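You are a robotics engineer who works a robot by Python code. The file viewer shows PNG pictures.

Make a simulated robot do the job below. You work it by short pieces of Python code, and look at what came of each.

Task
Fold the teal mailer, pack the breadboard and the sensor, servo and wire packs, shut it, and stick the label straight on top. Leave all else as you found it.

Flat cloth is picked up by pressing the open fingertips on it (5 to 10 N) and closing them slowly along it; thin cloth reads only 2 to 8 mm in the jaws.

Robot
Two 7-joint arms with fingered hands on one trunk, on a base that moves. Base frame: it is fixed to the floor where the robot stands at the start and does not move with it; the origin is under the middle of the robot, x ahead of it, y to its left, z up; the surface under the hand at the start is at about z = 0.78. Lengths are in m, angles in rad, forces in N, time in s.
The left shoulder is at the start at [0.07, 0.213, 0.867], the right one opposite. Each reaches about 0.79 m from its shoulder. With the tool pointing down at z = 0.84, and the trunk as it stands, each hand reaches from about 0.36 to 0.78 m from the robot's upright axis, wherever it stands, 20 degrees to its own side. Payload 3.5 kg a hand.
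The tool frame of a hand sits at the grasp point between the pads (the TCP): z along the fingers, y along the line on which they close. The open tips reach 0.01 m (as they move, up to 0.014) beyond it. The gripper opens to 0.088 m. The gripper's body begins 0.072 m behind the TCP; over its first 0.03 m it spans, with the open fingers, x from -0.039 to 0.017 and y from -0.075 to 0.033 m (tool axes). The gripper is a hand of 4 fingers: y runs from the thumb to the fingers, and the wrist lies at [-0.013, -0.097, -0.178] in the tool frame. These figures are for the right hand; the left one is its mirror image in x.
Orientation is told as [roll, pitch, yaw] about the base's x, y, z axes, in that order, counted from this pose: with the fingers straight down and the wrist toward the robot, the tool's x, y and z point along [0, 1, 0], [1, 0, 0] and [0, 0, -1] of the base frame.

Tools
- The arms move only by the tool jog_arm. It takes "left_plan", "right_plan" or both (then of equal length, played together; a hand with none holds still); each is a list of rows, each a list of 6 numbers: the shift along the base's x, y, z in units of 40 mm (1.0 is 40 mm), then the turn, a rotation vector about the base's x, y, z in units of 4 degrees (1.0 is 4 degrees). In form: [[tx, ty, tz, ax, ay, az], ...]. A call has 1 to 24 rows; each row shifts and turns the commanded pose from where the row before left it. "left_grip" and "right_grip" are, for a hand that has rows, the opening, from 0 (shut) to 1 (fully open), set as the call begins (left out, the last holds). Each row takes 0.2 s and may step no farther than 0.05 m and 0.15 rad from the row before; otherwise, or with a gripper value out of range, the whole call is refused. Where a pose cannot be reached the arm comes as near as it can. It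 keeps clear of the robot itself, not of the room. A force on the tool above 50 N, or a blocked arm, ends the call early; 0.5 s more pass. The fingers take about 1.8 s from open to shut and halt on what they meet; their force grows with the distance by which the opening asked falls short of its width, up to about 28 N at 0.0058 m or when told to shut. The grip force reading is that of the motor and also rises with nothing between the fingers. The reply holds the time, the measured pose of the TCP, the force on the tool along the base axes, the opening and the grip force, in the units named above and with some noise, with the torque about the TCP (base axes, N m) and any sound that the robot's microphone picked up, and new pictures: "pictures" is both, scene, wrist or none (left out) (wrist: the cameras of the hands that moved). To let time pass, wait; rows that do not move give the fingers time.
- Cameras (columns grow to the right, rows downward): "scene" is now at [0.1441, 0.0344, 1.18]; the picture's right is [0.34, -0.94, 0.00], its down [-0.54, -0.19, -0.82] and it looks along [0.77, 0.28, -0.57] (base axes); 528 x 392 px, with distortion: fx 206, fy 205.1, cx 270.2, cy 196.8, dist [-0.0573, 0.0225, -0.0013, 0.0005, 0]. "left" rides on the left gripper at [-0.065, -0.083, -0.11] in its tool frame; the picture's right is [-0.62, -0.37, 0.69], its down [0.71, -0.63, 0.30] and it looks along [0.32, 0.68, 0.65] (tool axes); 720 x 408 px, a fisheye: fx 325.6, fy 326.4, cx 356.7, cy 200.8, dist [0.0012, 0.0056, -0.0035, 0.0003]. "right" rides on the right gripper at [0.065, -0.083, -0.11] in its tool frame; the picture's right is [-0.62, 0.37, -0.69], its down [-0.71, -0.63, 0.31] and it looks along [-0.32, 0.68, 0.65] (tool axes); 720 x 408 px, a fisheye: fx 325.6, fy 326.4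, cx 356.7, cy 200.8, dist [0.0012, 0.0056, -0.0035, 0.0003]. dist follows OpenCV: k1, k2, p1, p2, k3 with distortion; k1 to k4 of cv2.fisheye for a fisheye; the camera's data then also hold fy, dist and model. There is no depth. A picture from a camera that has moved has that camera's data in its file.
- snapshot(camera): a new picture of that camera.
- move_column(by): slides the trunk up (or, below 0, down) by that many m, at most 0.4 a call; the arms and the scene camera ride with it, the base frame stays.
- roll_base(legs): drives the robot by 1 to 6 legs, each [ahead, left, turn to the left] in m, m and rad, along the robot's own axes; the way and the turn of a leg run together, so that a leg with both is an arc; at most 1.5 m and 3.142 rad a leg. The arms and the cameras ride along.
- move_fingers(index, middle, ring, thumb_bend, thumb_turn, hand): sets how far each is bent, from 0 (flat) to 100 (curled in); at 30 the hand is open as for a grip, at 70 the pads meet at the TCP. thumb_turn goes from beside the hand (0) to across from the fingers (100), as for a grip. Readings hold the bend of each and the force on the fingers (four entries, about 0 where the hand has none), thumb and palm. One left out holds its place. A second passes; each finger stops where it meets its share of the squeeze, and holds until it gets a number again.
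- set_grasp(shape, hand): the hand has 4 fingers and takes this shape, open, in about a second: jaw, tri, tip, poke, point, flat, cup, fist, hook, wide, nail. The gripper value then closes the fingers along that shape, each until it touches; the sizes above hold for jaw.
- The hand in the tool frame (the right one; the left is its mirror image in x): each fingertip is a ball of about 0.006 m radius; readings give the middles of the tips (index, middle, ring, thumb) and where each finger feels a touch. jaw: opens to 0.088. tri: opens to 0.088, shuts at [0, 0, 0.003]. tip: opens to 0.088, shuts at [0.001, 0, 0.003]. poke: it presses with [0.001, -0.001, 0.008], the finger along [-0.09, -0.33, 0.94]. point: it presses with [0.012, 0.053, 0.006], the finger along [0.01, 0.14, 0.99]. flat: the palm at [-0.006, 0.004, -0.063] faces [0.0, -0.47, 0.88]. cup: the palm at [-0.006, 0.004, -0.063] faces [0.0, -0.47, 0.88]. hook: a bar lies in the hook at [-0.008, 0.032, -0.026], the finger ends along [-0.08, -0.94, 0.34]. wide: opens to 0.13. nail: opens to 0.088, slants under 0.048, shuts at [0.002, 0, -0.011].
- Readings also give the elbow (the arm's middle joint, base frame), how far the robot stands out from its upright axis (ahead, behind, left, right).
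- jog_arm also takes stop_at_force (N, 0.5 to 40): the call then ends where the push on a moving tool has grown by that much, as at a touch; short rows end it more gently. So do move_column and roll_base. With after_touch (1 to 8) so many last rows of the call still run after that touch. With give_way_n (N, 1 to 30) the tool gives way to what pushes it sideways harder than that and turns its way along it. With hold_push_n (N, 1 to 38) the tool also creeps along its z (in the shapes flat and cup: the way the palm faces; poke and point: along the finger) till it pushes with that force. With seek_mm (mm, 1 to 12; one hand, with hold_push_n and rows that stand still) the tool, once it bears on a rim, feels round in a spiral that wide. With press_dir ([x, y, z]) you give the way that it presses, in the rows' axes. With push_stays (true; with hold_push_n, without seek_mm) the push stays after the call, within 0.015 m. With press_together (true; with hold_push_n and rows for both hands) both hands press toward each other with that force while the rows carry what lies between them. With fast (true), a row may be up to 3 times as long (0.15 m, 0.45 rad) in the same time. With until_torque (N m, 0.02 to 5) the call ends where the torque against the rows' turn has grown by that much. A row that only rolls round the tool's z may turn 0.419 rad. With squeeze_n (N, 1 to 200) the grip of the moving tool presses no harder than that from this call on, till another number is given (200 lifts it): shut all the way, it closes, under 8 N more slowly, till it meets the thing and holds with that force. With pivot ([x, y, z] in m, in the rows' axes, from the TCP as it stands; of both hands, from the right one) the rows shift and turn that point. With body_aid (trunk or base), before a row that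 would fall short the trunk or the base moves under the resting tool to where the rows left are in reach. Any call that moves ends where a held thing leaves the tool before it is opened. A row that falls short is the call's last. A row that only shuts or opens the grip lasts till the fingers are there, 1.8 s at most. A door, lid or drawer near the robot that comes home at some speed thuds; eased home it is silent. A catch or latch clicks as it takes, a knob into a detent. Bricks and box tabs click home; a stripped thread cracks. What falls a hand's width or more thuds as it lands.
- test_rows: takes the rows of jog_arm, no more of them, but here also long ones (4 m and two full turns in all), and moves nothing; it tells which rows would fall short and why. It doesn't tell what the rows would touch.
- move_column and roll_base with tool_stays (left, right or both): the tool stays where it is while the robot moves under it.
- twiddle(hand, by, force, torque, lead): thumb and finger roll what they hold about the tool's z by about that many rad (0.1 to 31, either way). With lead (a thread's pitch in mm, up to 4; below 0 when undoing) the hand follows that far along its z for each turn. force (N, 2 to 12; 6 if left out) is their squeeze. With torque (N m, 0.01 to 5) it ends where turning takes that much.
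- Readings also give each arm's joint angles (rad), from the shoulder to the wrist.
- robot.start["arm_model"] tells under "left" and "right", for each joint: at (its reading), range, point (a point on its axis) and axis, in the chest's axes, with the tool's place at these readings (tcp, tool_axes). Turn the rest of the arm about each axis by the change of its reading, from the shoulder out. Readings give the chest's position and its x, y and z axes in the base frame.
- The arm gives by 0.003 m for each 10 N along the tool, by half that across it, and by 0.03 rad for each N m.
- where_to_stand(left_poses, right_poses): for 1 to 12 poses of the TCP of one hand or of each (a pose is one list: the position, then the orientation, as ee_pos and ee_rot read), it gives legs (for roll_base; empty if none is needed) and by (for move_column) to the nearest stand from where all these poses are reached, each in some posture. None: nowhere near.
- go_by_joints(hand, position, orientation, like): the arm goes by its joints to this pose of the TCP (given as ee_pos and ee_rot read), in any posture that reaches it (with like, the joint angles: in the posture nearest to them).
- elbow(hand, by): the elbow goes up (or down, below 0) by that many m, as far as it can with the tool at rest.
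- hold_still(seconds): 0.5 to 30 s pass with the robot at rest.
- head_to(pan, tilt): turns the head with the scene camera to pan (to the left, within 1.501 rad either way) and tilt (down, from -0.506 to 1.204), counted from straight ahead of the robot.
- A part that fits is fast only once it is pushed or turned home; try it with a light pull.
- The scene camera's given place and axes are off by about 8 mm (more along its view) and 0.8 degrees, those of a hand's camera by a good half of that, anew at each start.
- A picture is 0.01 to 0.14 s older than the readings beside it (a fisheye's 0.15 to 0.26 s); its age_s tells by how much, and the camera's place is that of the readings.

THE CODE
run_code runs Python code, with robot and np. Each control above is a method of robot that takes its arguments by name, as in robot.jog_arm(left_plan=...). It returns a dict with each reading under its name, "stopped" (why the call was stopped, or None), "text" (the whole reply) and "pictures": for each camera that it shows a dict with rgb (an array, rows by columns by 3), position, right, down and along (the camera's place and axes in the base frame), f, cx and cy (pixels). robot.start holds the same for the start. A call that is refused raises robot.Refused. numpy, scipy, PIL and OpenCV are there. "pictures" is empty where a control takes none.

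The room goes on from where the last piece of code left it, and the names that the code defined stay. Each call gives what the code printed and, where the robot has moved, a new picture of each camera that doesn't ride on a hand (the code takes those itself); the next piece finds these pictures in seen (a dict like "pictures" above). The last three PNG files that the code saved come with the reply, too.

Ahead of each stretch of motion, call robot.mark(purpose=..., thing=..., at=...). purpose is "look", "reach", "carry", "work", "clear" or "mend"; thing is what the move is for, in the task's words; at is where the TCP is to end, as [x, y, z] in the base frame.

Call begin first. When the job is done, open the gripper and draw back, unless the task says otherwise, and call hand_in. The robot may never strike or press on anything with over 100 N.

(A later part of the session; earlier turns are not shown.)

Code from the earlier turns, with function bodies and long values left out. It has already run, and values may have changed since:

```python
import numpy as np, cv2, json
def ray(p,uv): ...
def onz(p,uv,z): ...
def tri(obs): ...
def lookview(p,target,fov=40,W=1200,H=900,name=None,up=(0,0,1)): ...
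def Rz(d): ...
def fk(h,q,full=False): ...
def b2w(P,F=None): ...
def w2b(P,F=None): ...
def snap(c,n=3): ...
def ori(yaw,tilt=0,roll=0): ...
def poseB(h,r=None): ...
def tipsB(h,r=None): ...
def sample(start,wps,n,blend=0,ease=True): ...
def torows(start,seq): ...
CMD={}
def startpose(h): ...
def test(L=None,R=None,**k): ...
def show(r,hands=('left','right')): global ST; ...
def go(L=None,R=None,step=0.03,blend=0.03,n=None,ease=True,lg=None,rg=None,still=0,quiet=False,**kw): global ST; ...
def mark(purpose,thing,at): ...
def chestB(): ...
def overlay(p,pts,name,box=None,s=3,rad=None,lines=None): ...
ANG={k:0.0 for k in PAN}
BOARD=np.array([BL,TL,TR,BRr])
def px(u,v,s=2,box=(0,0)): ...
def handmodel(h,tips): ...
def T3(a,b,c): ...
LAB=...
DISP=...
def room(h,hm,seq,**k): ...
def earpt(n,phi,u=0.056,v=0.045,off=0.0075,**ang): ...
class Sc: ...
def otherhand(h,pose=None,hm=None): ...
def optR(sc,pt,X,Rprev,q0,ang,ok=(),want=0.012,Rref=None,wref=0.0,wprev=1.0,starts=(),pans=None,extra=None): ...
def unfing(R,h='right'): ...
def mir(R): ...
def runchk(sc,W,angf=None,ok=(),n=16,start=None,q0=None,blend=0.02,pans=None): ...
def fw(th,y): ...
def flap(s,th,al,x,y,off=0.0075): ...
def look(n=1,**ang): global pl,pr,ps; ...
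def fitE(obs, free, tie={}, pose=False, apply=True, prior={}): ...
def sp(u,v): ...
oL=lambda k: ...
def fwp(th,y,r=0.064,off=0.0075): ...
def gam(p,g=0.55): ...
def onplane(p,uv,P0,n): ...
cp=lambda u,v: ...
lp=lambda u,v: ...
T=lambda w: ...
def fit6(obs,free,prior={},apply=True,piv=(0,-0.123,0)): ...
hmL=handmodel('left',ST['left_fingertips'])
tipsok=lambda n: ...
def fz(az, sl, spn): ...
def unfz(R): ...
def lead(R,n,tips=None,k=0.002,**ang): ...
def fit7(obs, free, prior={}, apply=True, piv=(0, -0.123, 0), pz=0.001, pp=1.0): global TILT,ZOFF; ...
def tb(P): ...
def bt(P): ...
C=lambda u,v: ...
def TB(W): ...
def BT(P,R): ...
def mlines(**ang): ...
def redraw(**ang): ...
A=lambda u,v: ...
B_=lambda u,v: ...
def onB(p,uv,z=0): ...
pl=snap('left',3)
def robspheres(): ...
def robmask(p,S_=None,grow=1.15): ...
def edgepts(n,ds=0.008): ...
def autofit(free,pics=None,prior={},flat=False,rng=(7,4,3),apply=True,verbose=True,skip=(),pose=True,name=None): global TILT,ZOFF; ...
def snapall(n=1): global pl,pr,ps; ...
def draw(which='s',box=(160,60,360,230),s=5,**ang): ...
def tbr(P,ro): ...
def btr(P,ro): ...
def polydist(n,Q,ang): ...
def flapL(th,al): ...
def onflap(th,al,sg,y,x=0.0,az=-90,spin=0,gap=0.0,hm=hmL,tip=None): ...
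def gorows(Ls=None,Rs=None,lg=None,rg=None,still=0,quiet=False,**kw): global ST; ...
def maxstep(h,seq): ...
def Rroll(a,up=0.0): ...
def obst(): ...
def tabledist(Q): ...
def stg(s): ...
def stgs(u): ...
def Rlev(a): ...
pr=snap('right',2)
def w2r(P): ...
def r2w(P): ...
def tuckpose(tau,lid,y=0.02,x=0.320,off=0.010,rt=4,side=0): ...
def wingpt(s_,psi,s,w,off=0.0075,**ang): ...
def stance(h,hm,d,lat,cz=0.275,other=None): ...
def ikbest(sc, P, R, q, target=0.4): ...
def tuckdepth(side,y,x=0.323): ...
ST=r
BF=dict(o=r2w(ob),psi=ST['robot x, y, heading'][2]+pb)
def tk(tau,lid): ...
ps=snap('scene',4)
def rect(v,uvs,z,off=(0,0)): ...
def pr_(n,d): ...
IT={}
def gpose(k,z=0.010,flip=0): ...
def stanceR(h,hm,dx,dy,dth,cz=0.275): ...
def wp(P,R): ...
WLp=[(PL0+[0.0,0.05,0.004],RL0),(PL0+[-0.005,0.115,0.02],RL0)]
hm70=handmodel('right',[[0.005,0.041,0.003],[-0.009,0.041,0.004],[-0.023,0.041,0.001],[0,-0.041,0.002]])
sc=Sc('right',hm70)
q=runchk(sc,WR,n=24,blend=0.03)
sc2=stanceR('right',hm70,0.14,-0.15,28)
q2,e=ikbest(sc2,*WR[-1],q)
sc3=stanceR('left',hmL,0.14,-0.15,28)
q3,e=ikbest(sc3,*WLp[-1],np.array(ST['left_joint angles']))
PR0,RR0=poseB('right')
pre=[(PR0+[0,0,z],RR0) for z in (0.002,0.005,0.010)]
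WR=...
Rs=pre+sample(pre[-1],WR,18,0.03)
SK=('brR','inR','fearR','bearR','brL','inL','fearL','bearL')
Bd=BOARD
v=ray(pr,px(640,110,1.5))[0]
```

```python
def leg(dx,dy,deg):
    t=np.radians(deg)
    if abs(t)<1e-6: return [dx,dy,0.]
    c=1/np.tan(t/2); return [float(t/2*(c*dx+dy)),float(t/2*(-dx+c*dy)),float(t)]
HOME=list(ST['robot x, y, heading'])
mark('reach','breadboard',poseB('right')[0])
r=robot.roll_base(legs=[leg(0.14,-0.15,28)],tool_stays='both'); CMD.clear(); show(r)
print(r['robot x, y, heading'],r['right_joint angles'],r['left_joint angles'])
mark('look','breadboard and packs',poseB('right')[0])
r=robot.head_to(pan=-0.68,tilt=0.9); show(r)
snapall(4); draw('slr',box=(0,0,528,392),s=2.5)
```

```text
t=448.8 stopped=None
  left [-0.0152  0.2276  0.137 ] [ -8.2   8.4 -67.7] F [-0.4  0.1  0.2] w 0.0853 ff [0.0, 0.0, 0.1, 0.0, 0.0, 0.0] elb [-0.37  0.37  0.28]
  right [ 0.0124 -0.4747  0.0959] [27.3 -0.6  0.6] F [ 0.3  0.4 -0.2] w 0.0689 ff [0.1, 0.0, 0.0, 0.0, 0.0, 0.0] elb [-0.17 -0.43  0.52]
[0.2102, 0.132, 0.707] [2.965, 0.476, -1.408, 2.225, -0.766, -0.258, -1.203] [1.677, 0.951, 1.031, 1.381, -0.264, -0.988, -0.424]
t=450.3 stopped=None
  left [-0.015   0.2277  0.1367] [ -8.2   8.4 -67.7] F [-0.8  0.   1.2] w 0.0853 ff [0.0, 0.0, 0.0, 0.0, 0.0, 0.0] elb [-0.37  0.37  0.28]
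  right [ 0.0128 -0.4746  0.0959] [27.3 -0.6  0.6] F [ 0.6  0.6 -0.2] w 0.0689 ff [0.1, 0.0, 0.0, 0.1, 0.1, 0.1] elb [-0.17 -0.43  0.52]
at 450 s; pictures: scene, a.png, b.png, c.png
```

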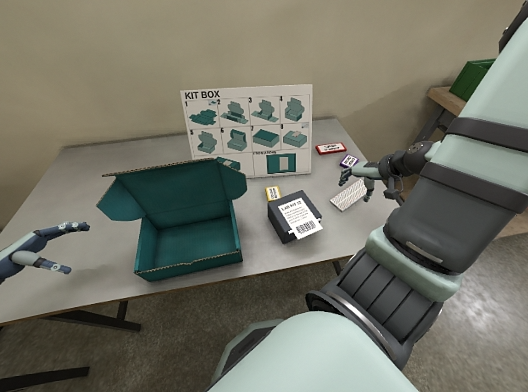

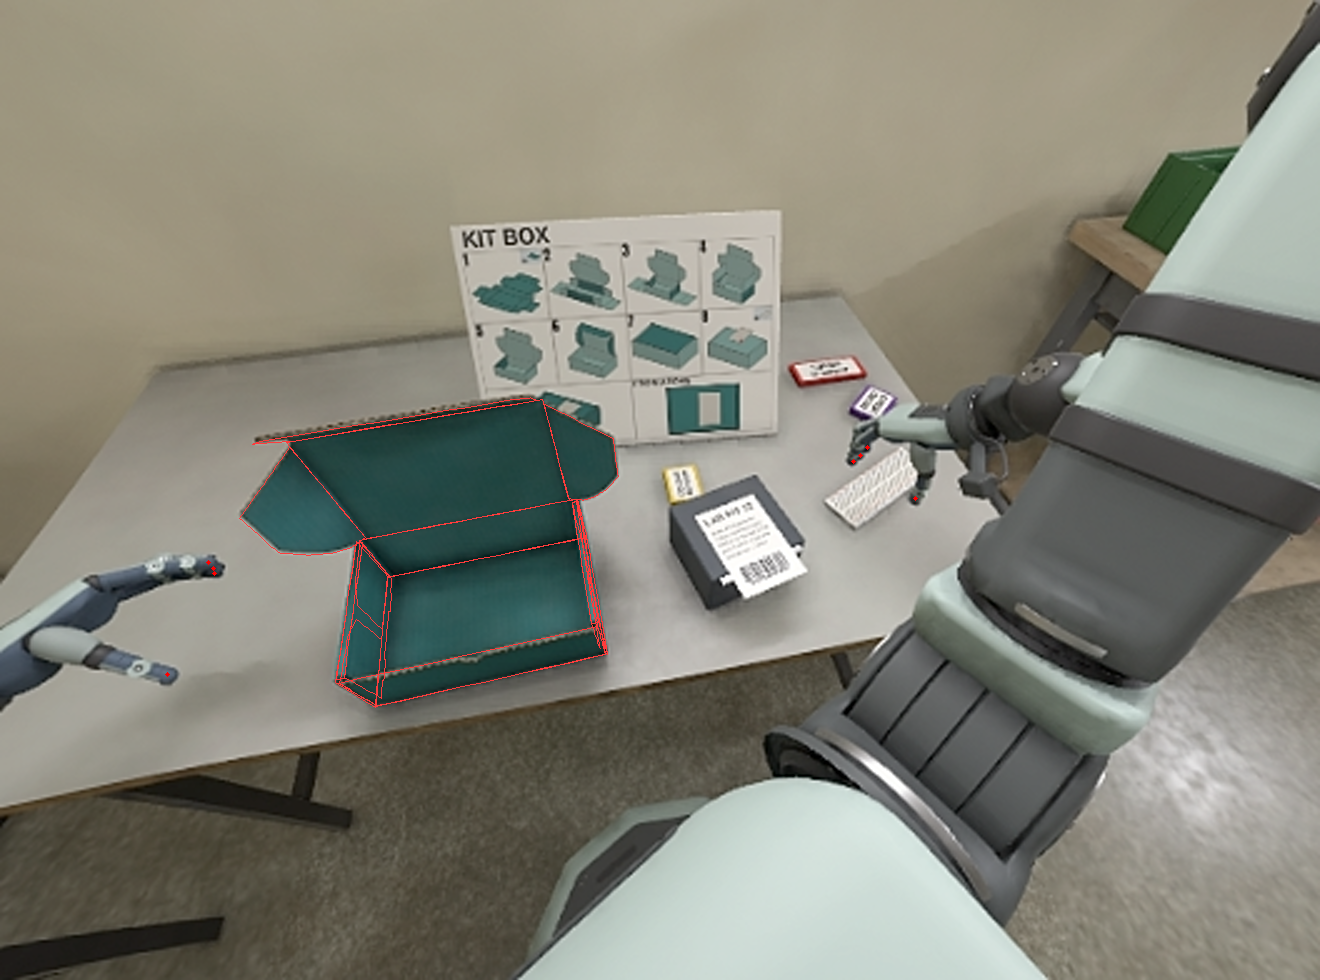

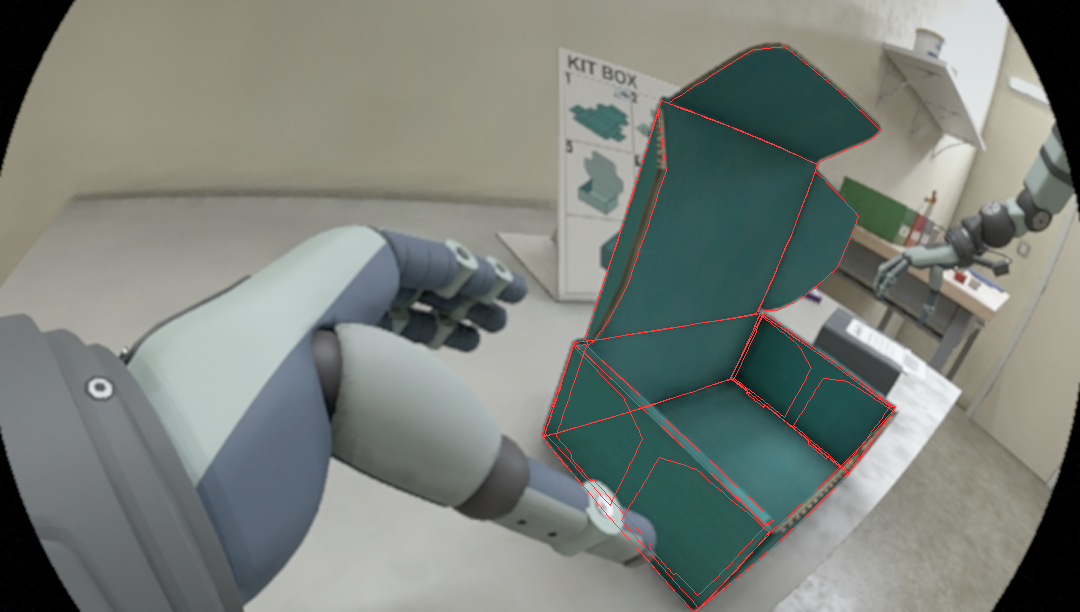

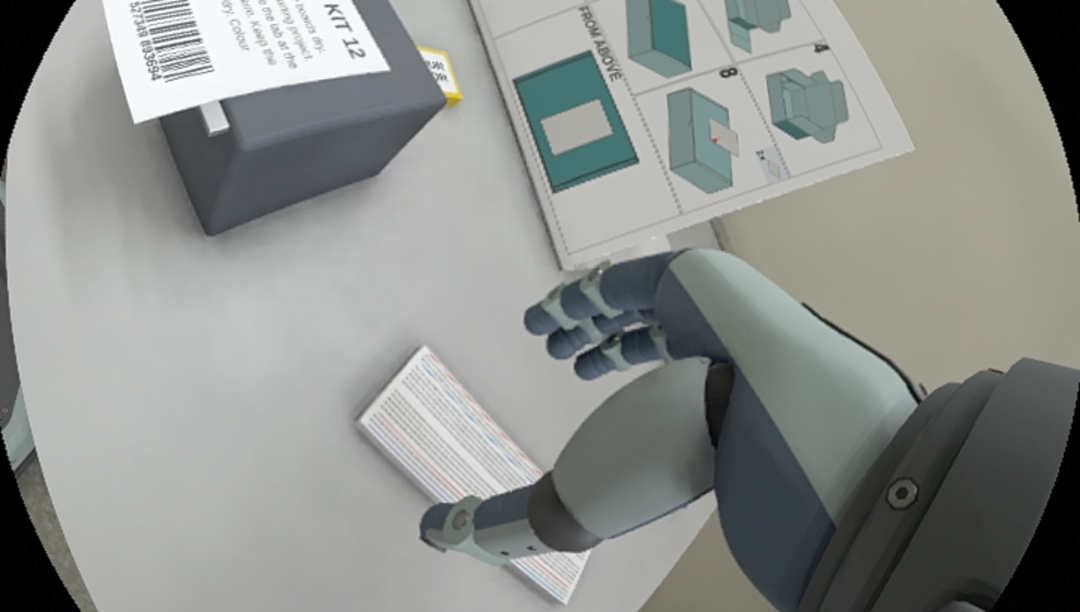

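```python
snapall(8); ps450,pr450=ps,pr
vS=lookview(ps,(IT['wire']['c']+IT['servo']['c'])/2+[-0.02,0,0],fov=20,W=1100,H=800,name='a.png')
vB=lookview(pr,IT['bread']['c'],fov=62,W=1100,H=900,name='b.png')
vD=lookview(ps,[0.69,0.11,0.82],fov=36,W=1200,H=1000,name='c.png')
```

```text
at 450 s; pictures: a.png, b.png, c.png
```

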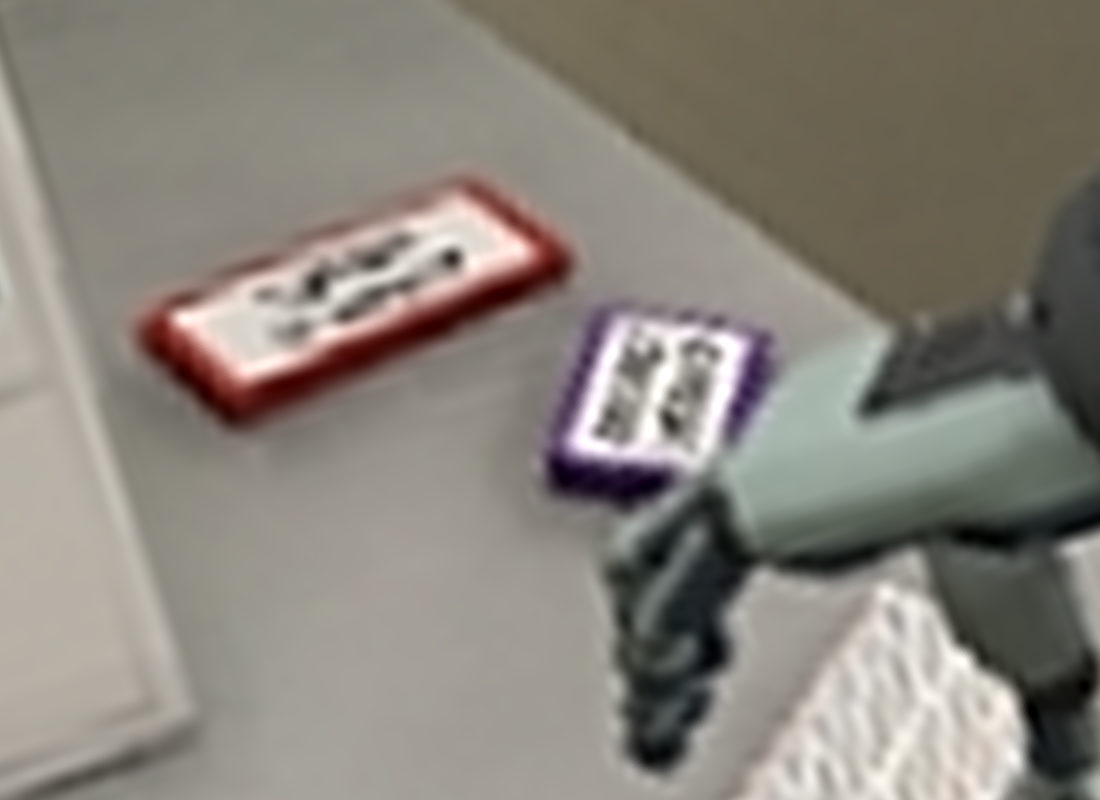

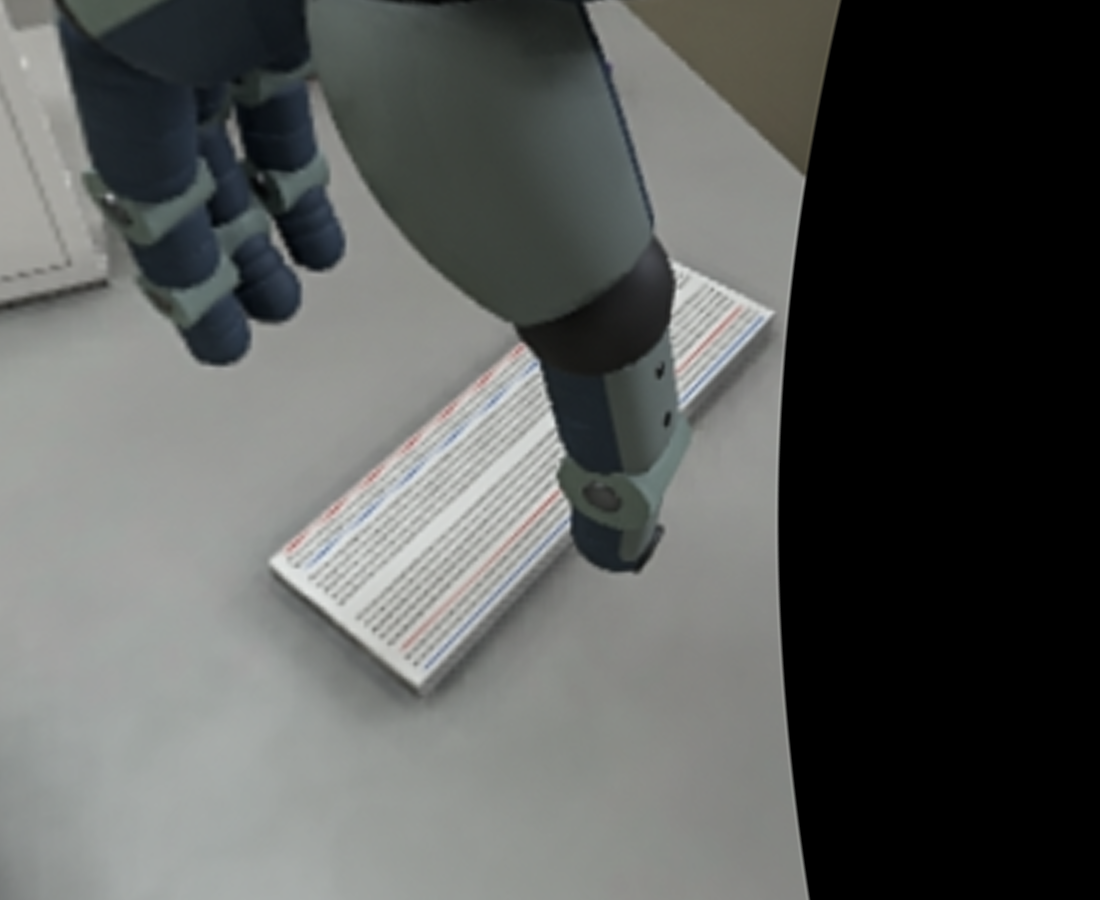

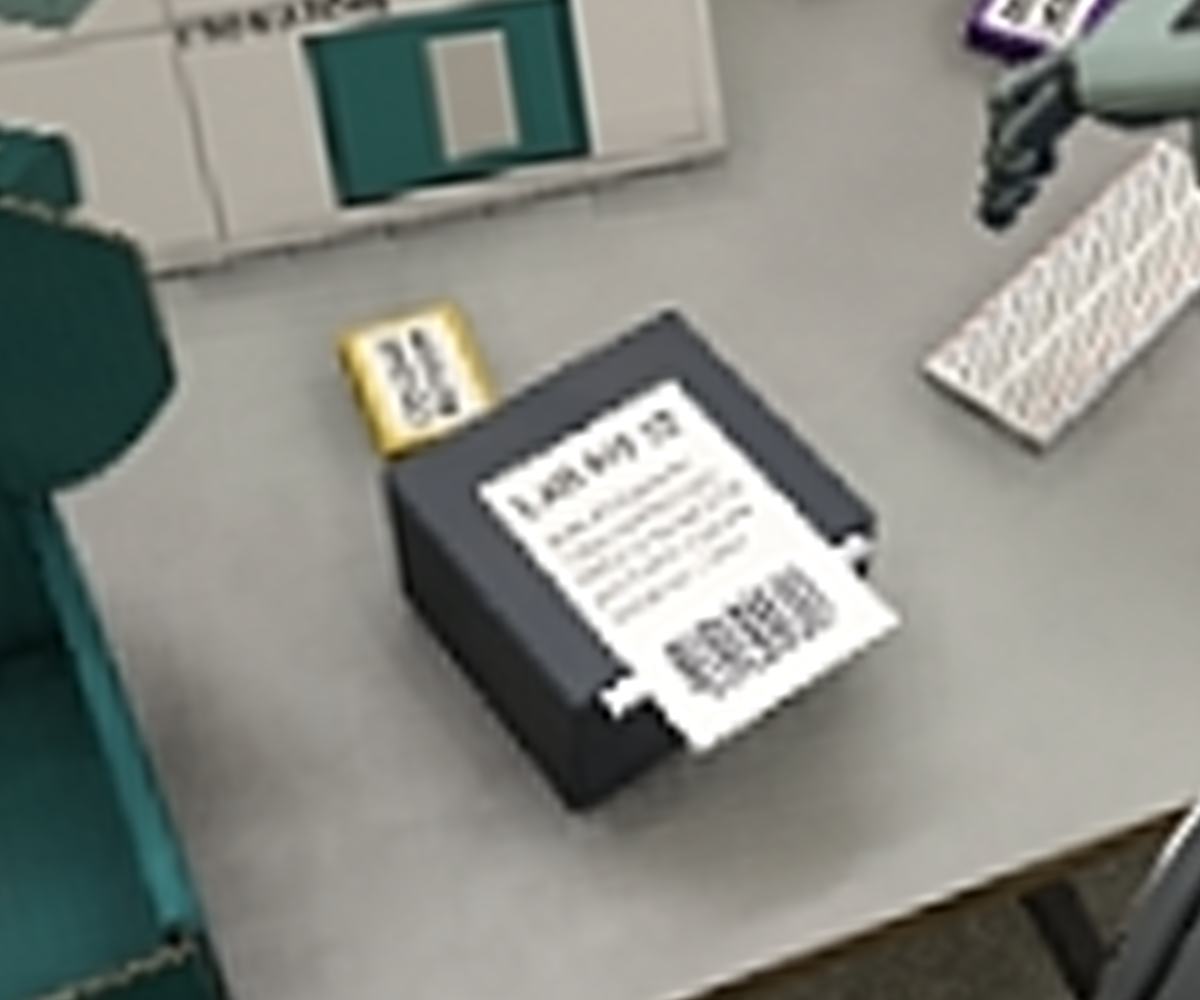

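```python
for a,b in [((924,371),(272,561)),((1039,443),(421,689))]:
    X,res=tri([(vD,np.array(a,float)),(vB,np.array(b,float))]); print('tri',X.round(4),res)
for z in (0.788,0.790,0.792):
    Q=onz(vB,np.array([(272,561),(421,689),(774,313)],float),z); print(z,Q.round(4),np.linalg.norm(Q[1]-Q[0]).round(4),np.linalg.norm(Q[2]-Q[1]).round(4),np.degrees(np.arctan2(*(Q[2]-Q[1])[[1,0]])).round(1),'centre',((Q[0]+Q[2])/2).round(4))
Q=onz(vD,np.array([(924,371),(1039,443),(1166,137)],float),0.790); print('scene',Q.round(4),'centre',((Q[1]+Q[2])/2).round(4))
for k,v,uv,z in [('wire',vS,[(137,322),(470,174),(574,245),(235,405)],0.793),('servo',vS,[(600,303),(778,328),(722,482),(546,455)],0.797),('sensor',vD,[(340,332),(453,301),(503,410),(388,445)],0.793)]:
    d=rect(v,uv,z); print(k,d['c'].round(4),round(d['L'],4),round(d['W'],4),round(d['an'],1),'old',IT[k]['c'])
```

```text
tri [ 0.7578 -0.0253  0.7839] [array([-1. , -3.6]), array([1.7, 5.1])]
tri [ 0.7157 -0.0591  0.7835] [array([0.9, 1.4]), array([-1.4, -2.1])]
0.788 [[ 0.7567 -0.0257  0.788 ]
 [ 0.7131 -0.0596  0.788 ]
 [ 0.8176 -0.1887  0.788 ]] 0.0553 0.1661 -51.0 centre [ 0.7872 -0.1072  0.788 ]
0.79 [[ 0.7554 -0.0262  0.79  ]
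 [ 0.7122 -0.0598  0.79  ]
 [ 0.8157 -0.1875  0.79  ]] 0.0548 0.1645 -51.0 centre [ 0.7856 -0.1069  0.79  ]
0.792 [[ 0.7541 -0.0266  0.792 ]
 [ 0.7113 -0.0599  0.792 ]
 [ 0.8138 -0.1864  0.792 ]] 0.0542 0.1629 -51.0 centre [ 0.7839 -0.1065  0.792 ]
scene [[ 0.7513 -0.0231  0.79  ]
 [ 0.7119 -0.0563  0.79  ]
 [ 0.8581 -0.1541  0.79  ]] centre [ 0.785  -0.1052  0.79  ]
wire [ 1.0301 -0.0702  0.793 ] 0.1207 0.049 -74.3 old [ 1.0159 -0.07    0.793 ]
servo [ 0.9456 -0.1286  0.797 ] 0.0703 0.05 -37.1 old [ 0.9367 -0.129   0.796 ]
sensor [0.7776 0.1647 0.793 ] 0.0577 0.0448 13.1 old [0.7679 0.162  0.793 ]
at 450 s; pictures: none, as the robot has not moved
```

```python
psiB=np.degrees(BF['psi'])
IT['bread'].update(c=np.array([0.786,-0.107,0.7895]),an=-51.0,L=0.165,W=0.055)
IT['wire'].update(c=np.array([1.028,-0.071,0.793]),an=-74.5,L=0.12,W=0.048)
IT['servo'].update(c=np.array([0.9456,-0.1295,0.797]),an=-37.0,L=0.07,W=0.05)
IT['sensor'].update(c=np.array([0.778,0.164,0.793]),an=13.0,L=0.058,W=0.044)
def gp(k,z,roll=0,xo=0.004):
    c=w2b(IT[k]['c']); c[2]=z; R=ori(IT[k]['an']+90-psiB,0,roll); return c+xo*R[:,0]*[1,1,0],R
def outline(k):
    d=IT[k]; a=np.radians(d['an']); u=np.array([np.cos(a),np.sin(a),0])*d['L']/2; v=np.array([-np.sin(a),np.cos(a),0])*d['W']/2; Q=[d['c']+u+v,d['c']+u-v,d['c']-u-v,d['c']-u+v]
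    return [(Q[i],Q[(i+1)%4]) for i in range(4)]
print(ST['right_fingertips'])
for ro in (-3,3): P,R=gp('bread',0.01,ro); print(ro,(P+np.array(ST['right_fingertips'])@R.T)[:,2].round(4))
P,R=gp('bread',0.024,0); W=[(P+[0,0,0.03],R),(P,R)]
test(R=W)
```

```text
[[0.0058, 0.041, 0.0036], [-0.0088, 0.0407, 0.0035], [-0.023, 0.0421, 0.0001], [0.0, -0.0416, 0.002]]
-3 [0.0061 0.007  0.0111 0.008 ]
3 [0.0067 0.006  0.0087 0.008 ]
4 rows: every row is in reach
right fingertips at the last pose, as now bent (base frame): [[0.813, -0.074, 0.804], [0.822, -0.085, 0.804], [0.831, -0.095, 0.807], [0.751, -0.13, 0.805]]
at 450 s; pictures: scene
```

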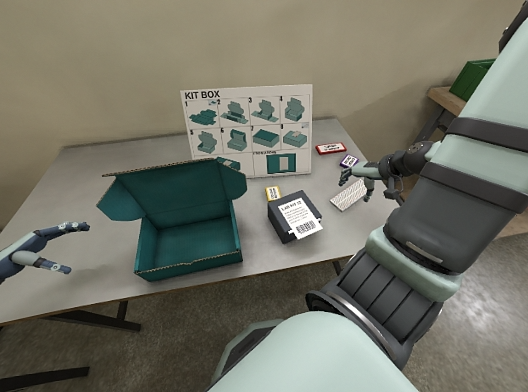

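```python
def oG(yaw): return ori(yaw,1,3)
def gp(k,z,xo=0.004):
    c=w2b(IT[k]['c']); c[2]=z; R=oG(IT[k]['an']+90-psiB); return c+xo*R[:,0]*[1,1,0],R
P,R=gp('bread',0.022); W=[(P+[0,0,0.03],R),(P,R)]
mark('reach','breadboard',gp('bread',0.008)[0])
r=go(R=W,n=6)
def chkitem(k,name='b.png'):
    global pr
    pr=snap('right',3); T=b2w(tipsB('right')); T0=T.copy(); T0[:,2]=0.788
    overlay(gam(pr,1.0),[*T,*T0],name,s=2,lines=outline(k))
chkitem('bread'); print(r['right_joint angles'])
```

```text
t=451.8 stopped=None
  right [ 0.0609 -0.5252  0.0229] [23.   1.   3.1] F [-1.1  0.   0.2] w 0.0689 ff [0.0, 0.0, 0.1, 0.1, 0.0, 0.0] elb [-0.09 -0.47  0.44]
  >> right joints allow a turn about the tool's z of: [4.887, -2.967]
[2.644, 0.787, -1.306, 1.871, -0.97, -0.14, -1.031]
at 452 s; pictures: scene, b.png
```

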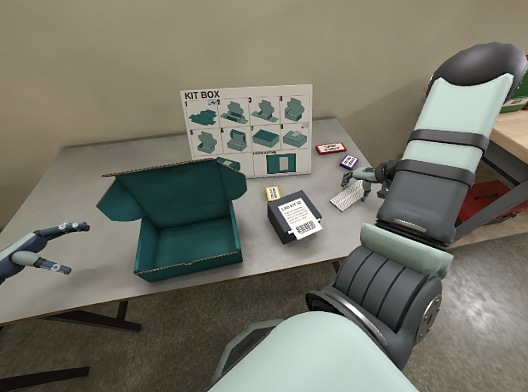

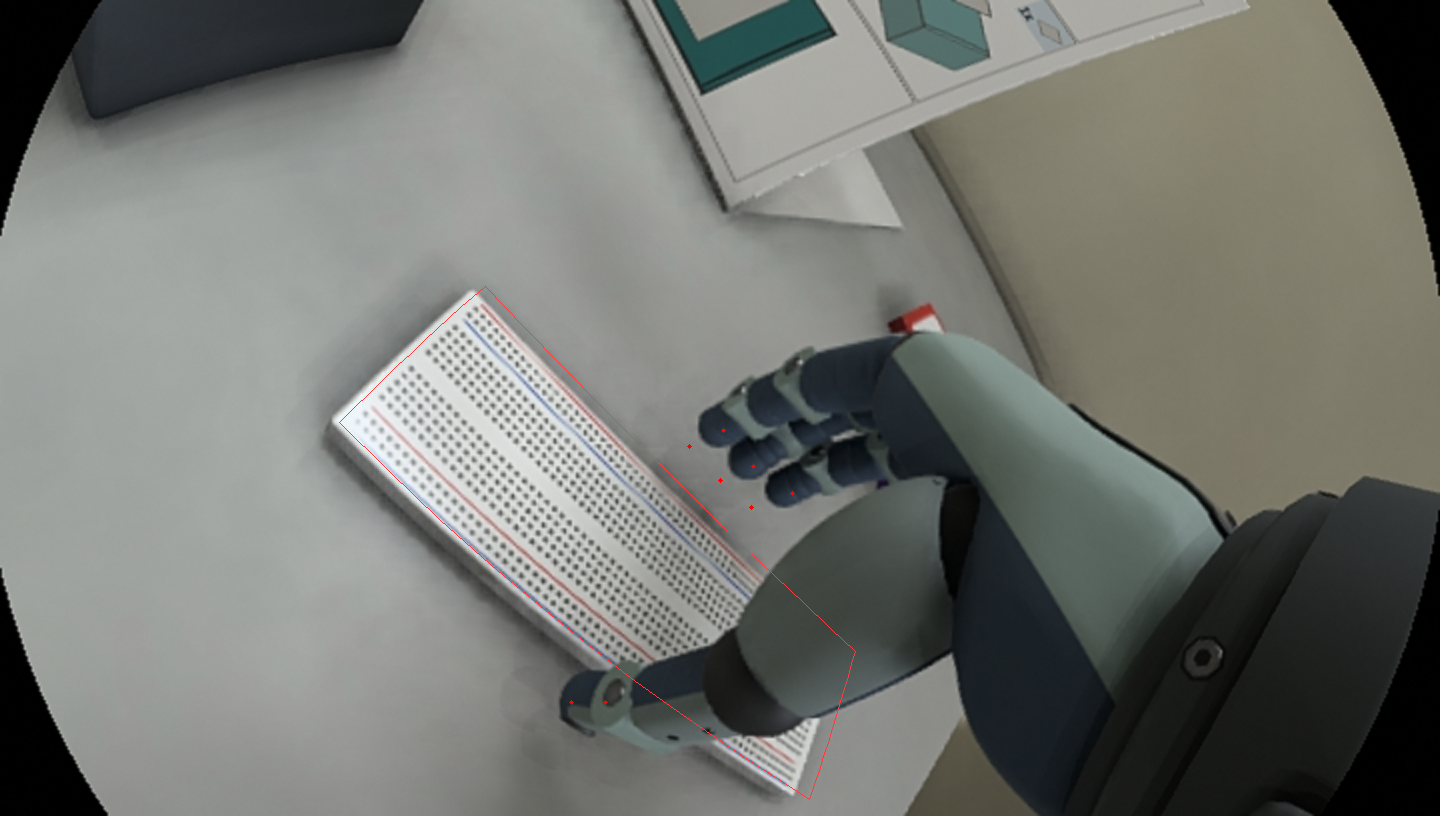

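```python
P,R=gp('bread',0.0065); P=P-0.0015*R[:,1]
r=go(R=[(P,R)],n=5,ease=False,stop_at_force=2.0)
print(tipsB('right').round(4))
```

```text
t=453.2 stopped=None
  right [ 0.0597 -0.5254  0.007 ] [23.   0.9  3. ] F [-0.1  0.3  0.9] w 0.0689 ff [0.0, 0.1, 0.0, 0.0, 0.0, 0.0] elb [-0.09 -0.48  0.43]
  >> right joints allow a turn about the tool's z of: [5.061, -2.967]
[[ 0.0952 -0.5039  0.0044]
 [ 0.1006 -0.5174  0.0037]
 [ 0.1075 -0.5301  0.0064]
 [ 0.0214 -0.5415  0.0044]]
at 453 s; pictures: scene
```

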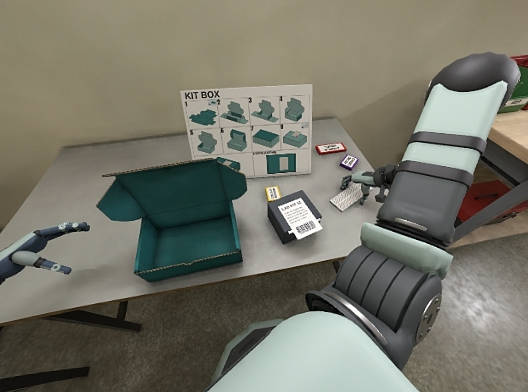

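```python
mark('reach','breadboard',poseB('right')[0])
r=robot.jog_arm(right_plan=[[0.]*6],right_grip=0.0,squeeze_n=12); show(r,['right']); print(tipsB('right').round(4))
chkitem('bread')
```

```text
t=454.7 stopped=None
  right [ 0.0595 -0.5253  0.0073] [23.   0.9  3. ] F [-0.1 -0.7  1.6] w 0.0506 ff [6.4, 3.4, 1.5, 0.0, 12.1, 0.0] elb [-0.09 -0.48  0.43]
  >> right_touch: [[0.0052, 0.0282, 0.0028], [-0.0089, 0.0278, 0.003], [-0.0232, 0.0279, 0.0001], [-0.0001, -0.0271, 0.0023]]
  >> right joints allow a turn about the tool's z of: [5.061, -2.967]
[[ 0.0874 -0.5082  0.0048]
 [ 0.092  -0.5205  0.0044]
 [ 0.0971 -0.5337  0.0065]
 [ 0.0313 -0.5369  0.0039]]
at 455 s; pictures: scene, b.png
```

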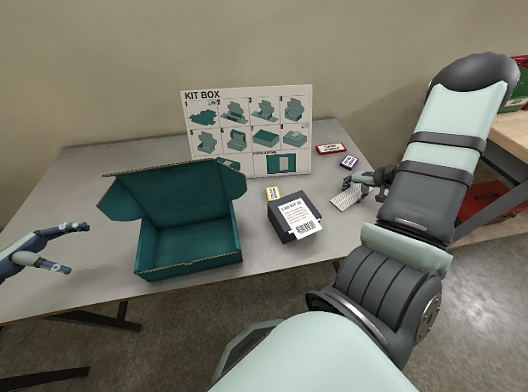

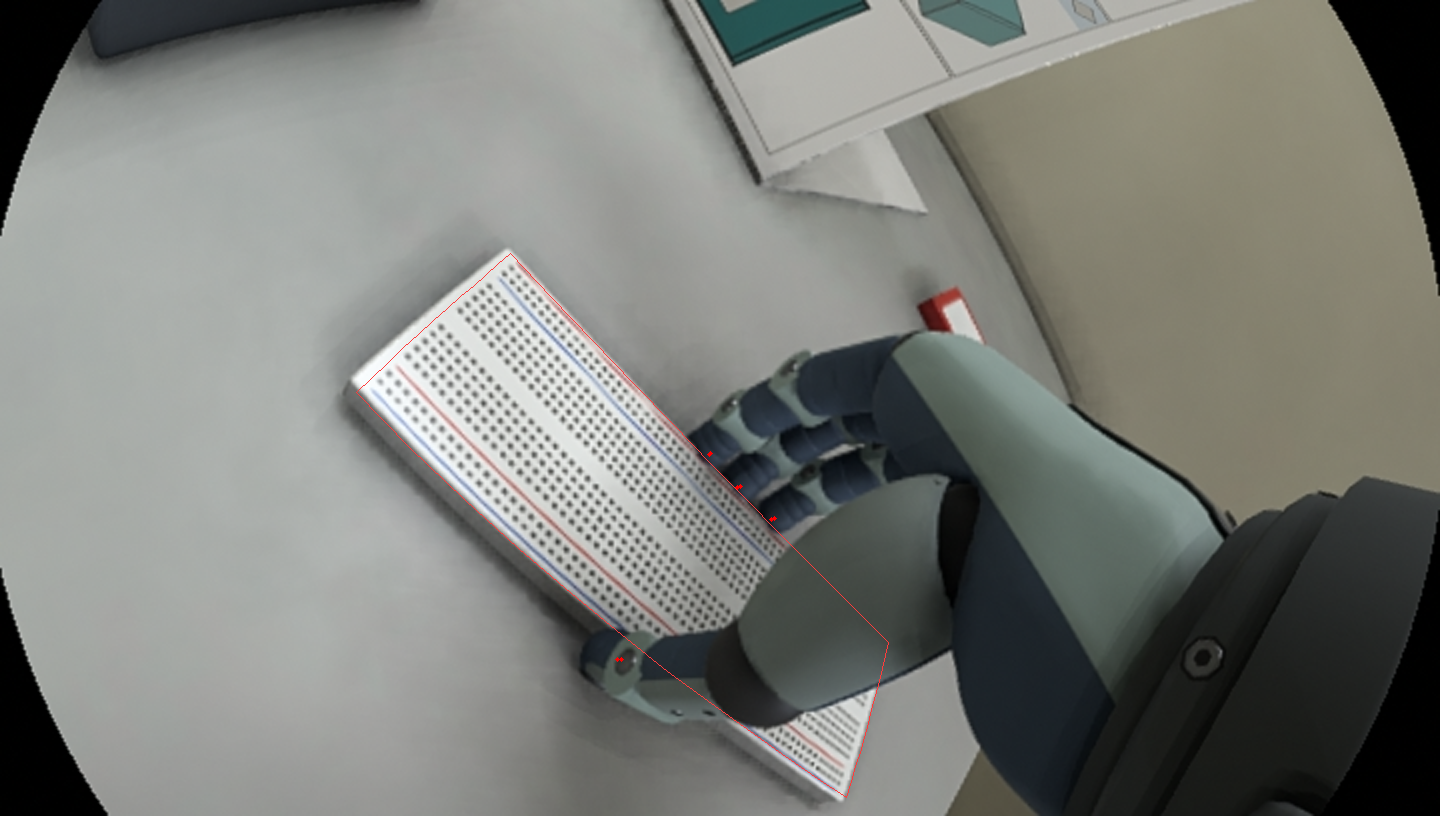

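```python
def held(k,th):
    hm=handmodel('right',ST['right_fingertips']); d=IT[k]; P,R=poseB('right'); c=w2b(d['c']); a=np.radians(d['an']-psiB)
    u=np.array([np.cos(a),np.sin(a),0]); v=np.array([-np.sin(a),np.cos(a),0]); G=[c+u*i*(d['L']/2-0.002)+v*j*(d['W']/2-0.002)+[0,0,-th+0.002] for i in np.linspace(-1,1,9) for j in (-1,0,1)]
    hm['item']=np.c_[(np.array(G)-P)@R,np.full(len(G),0.002)]; return hm
def runq(sc,W,n=24,blend=0.03,ok=(),start=None,q=None,ang={}):
    seq=sample(start or startpose(sc.h),W,n,blend); q=np.array(ST[sc.h+'_joint angles']) if q is None else q; out=[]
    for P,R in seq:
        q,_=ikbest(sc,P,R,q,0.3); q,e,mg,D=sc.ev(P,R,q,ang,ok); out.append((sc.worst(D,1)[0],round(float(mg.min()),2),round(e,3)))
    print([(o[0][0],o[0][1],o[0][2]) for o in out if o[0][0]<20]); print('jm',min(o[1] for o in out),'err',max(o[2] for o in out),q.round(2)); return q
hmB=held('bread',0.009); P0,R0b=poseB('right')
WC=[(P0+[0,0,0.05],R0b),(np.array([0.02,-0.45,0.115]),oG(17)),(np.array([-0.03,-0.24,0.115]),oG(6)),(np.array([-0.025,-0.06,0.11]),oG(0)),(np.array([0.010,0.003,0.10]),oG(0)),(np.array([0.021,0.004,0.06]),oG(0)),(np.array([0.022,0.004,0.02]),oG(0))]
sc=Sc('right',hmB); q=runq(sc,WC,n=32,blend=0.02)
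test(R=WC,blend=0.02)
```

```text
[(9.3, 'table', 'thumbtip'), (19.9, 'wingR', 'ring'), (18.6, 'brR', 'item'), (15.4, 'brR', 'item'), (19.5, 'lid', 'ring'), (14.3, 'lid', 'ring'), (10.3, 'lid', 'ring'), (9.0, 'back', 'ring'), (8.2, 'back', 'ring'), (7.5, 'back', 'ring')]
jm 0.02 err 0.081 [ 2.16 -0.1   0.83  1.99  1.1   0.22  0.85]
24 rows: right hand would fall short: row 9, 10, 11, 12, 13, 14, 15, 16, 17, 18 (row 9: joint 4 at its end (1 is at the shoulder); short by 0.033 m and 0.035 rad; another posture of the arm reaches the last pose; with body_aid the robot looks for a place from which the rows are in reach)
right fingertips at the last pose, as now bent (base frame): [[0.632, 0.407, 0.801], [0.636, 0.394, 0.8], [0.639, 0.38, 0.802], [0.573, 0.385, 0.799]]
at 455 s; pictures: scene
```

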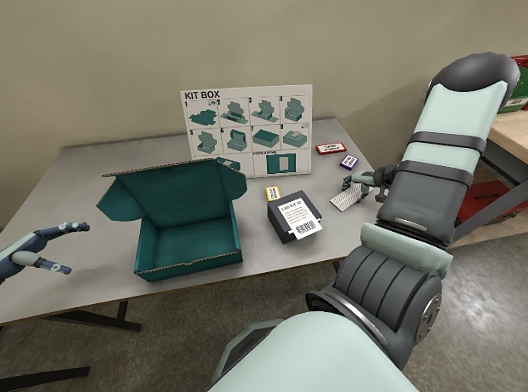

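```python
c,Rc=chestB(); pts=fk('right',np.array(ST['right_joint angles']),True)[2]@Rc.T+c; print(pts.round(3))
for q4 in (2.5,2.4,2.3): q_=np.array(ST['right_joint angles']); q_[3]=q4; p_=fk('right',q_,True)[2]; print(q4,np.linalg.norm(p_[5]-p_[1]).round(3),np.linalg.norm(p_[5]-p_[2]).round(3))
def oT(yaw,t): return ori(yaw,1+t,3)
WC=[(P0+[0,0,0.05],R0b),(np.array([0.06,-0.45,0.115]),oT(25,-4)),(np.array([0.035,-0.29,0.12]),oT(28,-10)),(np.array([-0.015,-0.19,0.12]),oT(28,-14)),(np.array([-0.015,-0.07,0.115]),oT(15,-8)),(np.array([0.010,0.003,0.10]),oG(2)),(np.array([0.021,0.004,0.06]),oG(0)),(np.array([0.022,0.004,0.02]),oG(0))]
q=runq(sc,WC,n=32,blend=0.02)
test(R=WC,blend=0.02)
```

```text
[[-0.301 -0.244  0.274]
 [-0.274 -0.305  0.274]
 [-0.22  -0.352  0.326]
 [-0.089 -0.48   0.425]
 [-0.071 -0.601  0.238]
 [-0.025 -0.587  0.184]
 [ 0.005 -0.571  0.14 ]]
2.5 0.24 0.218
2.4 0.265 0.238
2.3 0.288 0.257
[(9.3, 'table', 'thumbtip'), (6.1, 'wingR', 'idx'), (2.3, 'wingR', 'ring'), (2.5, 'wingR', 'palm'), (16.9, 'wingR', 'ring'), (18.8, 'brR', 'item'), (16.8, 'brR', 'item'), (18.4, 'lid', 'ring'), (13.8, 'lid', 'ring'), (10.3, 'lid', 'ring'), (9.0, 'back', 'ring'), (8.2, 'back', 'ring'), (7.5, 'back', 'ring')]
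jm 0.02 err 0.005 [ 2.16 -0.1   0.83  1.99  1.1   0.22  0.85]
24 rows: right hand would fall short: row 14, 18 (row 14: the arm would meet the robot's body; short by 0.036 m and 0.017 rad; another posture of the arm reaches the last pose; with body_aid the robot looks for a place from which the rows are in reach)
right fingertips at the last pose, as now bent (base frame): [[0.632, 0.407, 0.801], [0.635, 0.394, 0.8], [0.639, 0.38, 0.802], [0.573, 0.385, 0.799]]
at 455 s; pictures: scene
```

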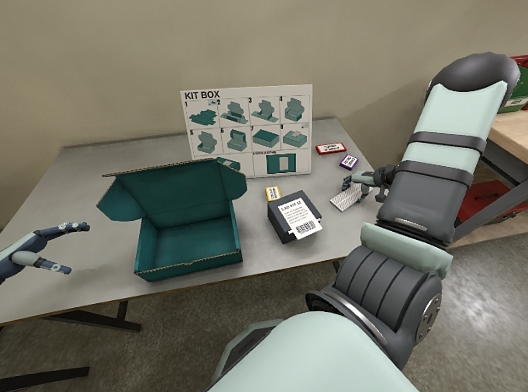

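```python
for q4 in (0.05,0.3,0.5): q_=np.array(ST['right_joint angles']); q_[3]=q4; p_=fk('right',q_,True)[2]; print(q4,np.linalg.norm(p_[5]-p_[1]).round(3))
def emu(W,d=(0,0,0),dth=0,h='right',verbose=True):
    # rows as if the chest were shifted by d (B axes) and turned by dth
    c,_=chestB(); Rm=Rz(-dth); seq=[((P-c-np.array(d))@Rm.T+c,Rm@R) for P,R in W]
    r=robot.test_rows(**{h+'_plan':torows(startpose(h),seq)}); t=r['text'].split('\n')[0]
    return t[:260]
def WCar(P0,R0b,y1=25,t1=-8,zt=0.115):
    return [(P0+[0,0,0.05],R0b),(np.array([0.05,-0.45,zt]),oT(y1,t1*0.3)),(np.array([0.015,-0.32,zt]),oT(y1,t1*0.8)),(np.array([-0.01,-0.25,zt]),oT(y1,t1)),(np.array([-0.025,-0.19,zt]),oT(y1,t1)),(np.array([-0.025,-0.13,zt]),oT(y1*0.8,t1*0.8)),(np.array([-0.015,-0.07,zt-0.005]),oT(y1*0.5,t1*0.5)),(np.array([0.010,0.003,0.10]),oG(2)),(np.array([0.021,0.004,0.06]),oG(0)),(np.array([0.022,0.004,0.012]),oG(0))]
for dz in (0.10,0.14,0.18,0.21):
    print(dz,'carry',emu(WCar(P0,R0b),(0,0,dz)))
    print('   far',emu([gp('servo',0.05),gp('servo',0.008),gp('wire',0.05),gp('wire',0.008)],(0,0,dz)))
```

```text
0.05 0.563
0.3 0.564
0.5 0.558
0.1 carry right hand would fall short: row 4, 5, 6, 7, 8 (row 4: joint 4 at its end (1 is at the shoulder); short by 0.056 m and 0.017 rad; another posture of the arm reaches the last pose; with body_aid the robot looks for a place from which the rows are in reach)
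   far every row is in reach
0.14 carry right hand would fall short: row 4, 5, 6 (row 4: joint 4 at its end (1 is at the shoulder); short by 0.013 m and 0.0 rad; another posture of the arm reaches the last pose; with body_aid the robot looks for a place from which the rows are in reach)
   far right hand would fall short: row 2, 4 (row 2: the arm is stretched; short by 0.011 m and 0.0 rad; the last pose is in reach with the trunk moved by -0.05 m; with body_aid the robot looks for a place from which the rows are in reach)
0.18 carry every row is in reach
   far right hand would fall short: row 1, 2, 3, 4 (row 1: the arm is stretched; short by 0.006 m and 0.0 rad; the last pose is in reach with the trunk moved by -0.05 m; with body_aid the robot looks for a place from which the rows are in reach)
0.21 carry every row is in reach
   far right hand would fall short: row 1, 2, 3, 4 (row 1: the arm is stretched; short by 0.017 m and 0.017 rad; the last pose is in reach with the trunk moved by -0.1 m; with body_aid the robot looks for a place from which the rows are in reach)
at 455 s; pictures: scene
```

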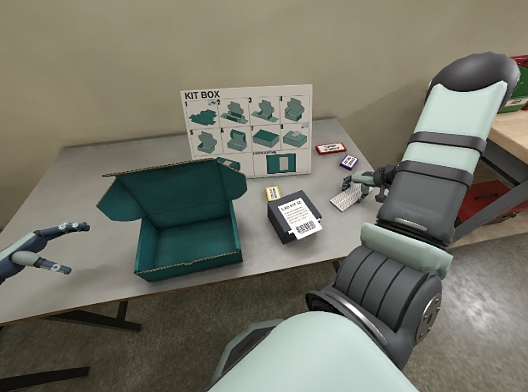

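```python
mark('carry','breadboard',[0.022,0.004,0.011])
r=robot.move_column(by=0.18); CMD.clear(); show(r)
P1,R1=poseB('right')
def WCar2(y1=22,t1=-5,zt=0.115):
    return [(np.array([0.015,-0.32,zt+0.01]),oT(y1,t1*0.8)),(np.array([-0.025,-0.19,zt]),oT(y1,t1)),(np.array([-0.02,-0.08,zt-0.003]),oT(y1*0.5,t1*0.5)),(np.array([0.010,0.003,0.10]),oG(1)),(np.array([0.021,0.004,0.06]),oG(0)),(np.array([0.022,0.004,0.02]),oG(0))]
WC=WCar2(); sc=Sc('right',hmB); q=runq(sc,WC,n=32,blend=0.02); test(R=WC,blend=0.02)
```

```text
t=457.4 stopped=None
  left [-0.0131  0.2268  0.3148] [ -8.2   8.3 -67.7] F [-0.3  0.1  0.2] w 0.0853 ff [0.1, 0.1, 0.0, 0.1, 0.1, 0.0] elb [-0.37  0.37  0.46]
  right [ 0.0604 -0.5252  0.1864] [23.   0.9  3. ] F [-0.6 -0.3 -1. ] w 0.0488 ff [6.1, 3.6, 2.0, 0.0, 11.7, 0.1] elb [-0.09 -0.48  0.6 ]
  >> right_touch: [[0.0047, 0.0281, 0.0026], [-0.0086, 0.0278, 0.0029], [-0.0229, 0.0285, 0.0], [-0.0001, -0.0267, 0.0026]]
[(15.7, 'wingR', 'ring'), (9.9, 'wingR', 'ring'), (18.2, 'brR', 'item'), (15.6, 'brR', 'item'), (17.1, 'brR', 'item'), (17.0, 'lid', 'ring'), (12.7, 'lid', 'ring'), (9.8, 'lid', 'ring'), (8.9, 'back', 'ring'), (8.1, 'back', 'ring'), (7.5, 'back', 'ring')]
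jm 0.02 err 0.0 [ 1.54 -0.1   0.77  1.59  1.13  0.63  0.68]
22 rows: every row is in reach
right fingertips at the last pose, as now bent (base frame): [[0.631, 0.407, 0.801], [0.635, 0.392, 0.8], [0.638, 0.38, 0.803], [0.571, 0.385, 0.801]]
at 457 s; pictures: scene
```

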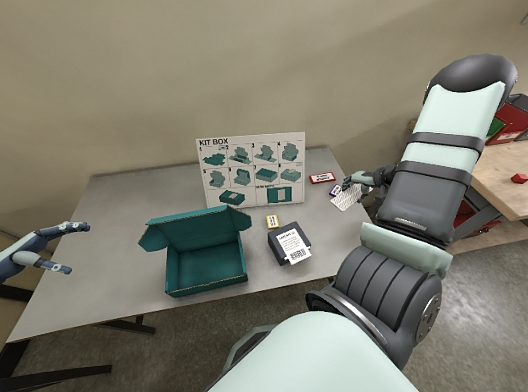

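```python
r=go(R=WC,blend=0.02,n=24); print(r['right_joint angles'])
snapall(2); draw('sr',box=(110,170,330,320),s=5)
```

```text
t=463.8 stopped=None
  right [0.021  0.0049 0.0191] [0.3 1.3 2.8] F [ 0.8  0.2 -0.3] w 0.048 ff [6.4, 4.0, 1.3, 0.0, 11.7, 0.0] elb [-0.04 -0.12  0.45]
  >> right_touch: [[0.0048, 0.0278, 0.0019], [-0.0088, 0.0282, 0.0027], [-0.0242, 0.0274, 0.0011], [0.0005, -0.027, 0.0021]]
  >> right joints allow a turn about the tool's z of: [1.047, -4.712]
[1.62, -0.199, 0.63, 1.63, 1.035, 0.543, 0.789]
at 464 s; pictures: scene, a.png, c.png
```

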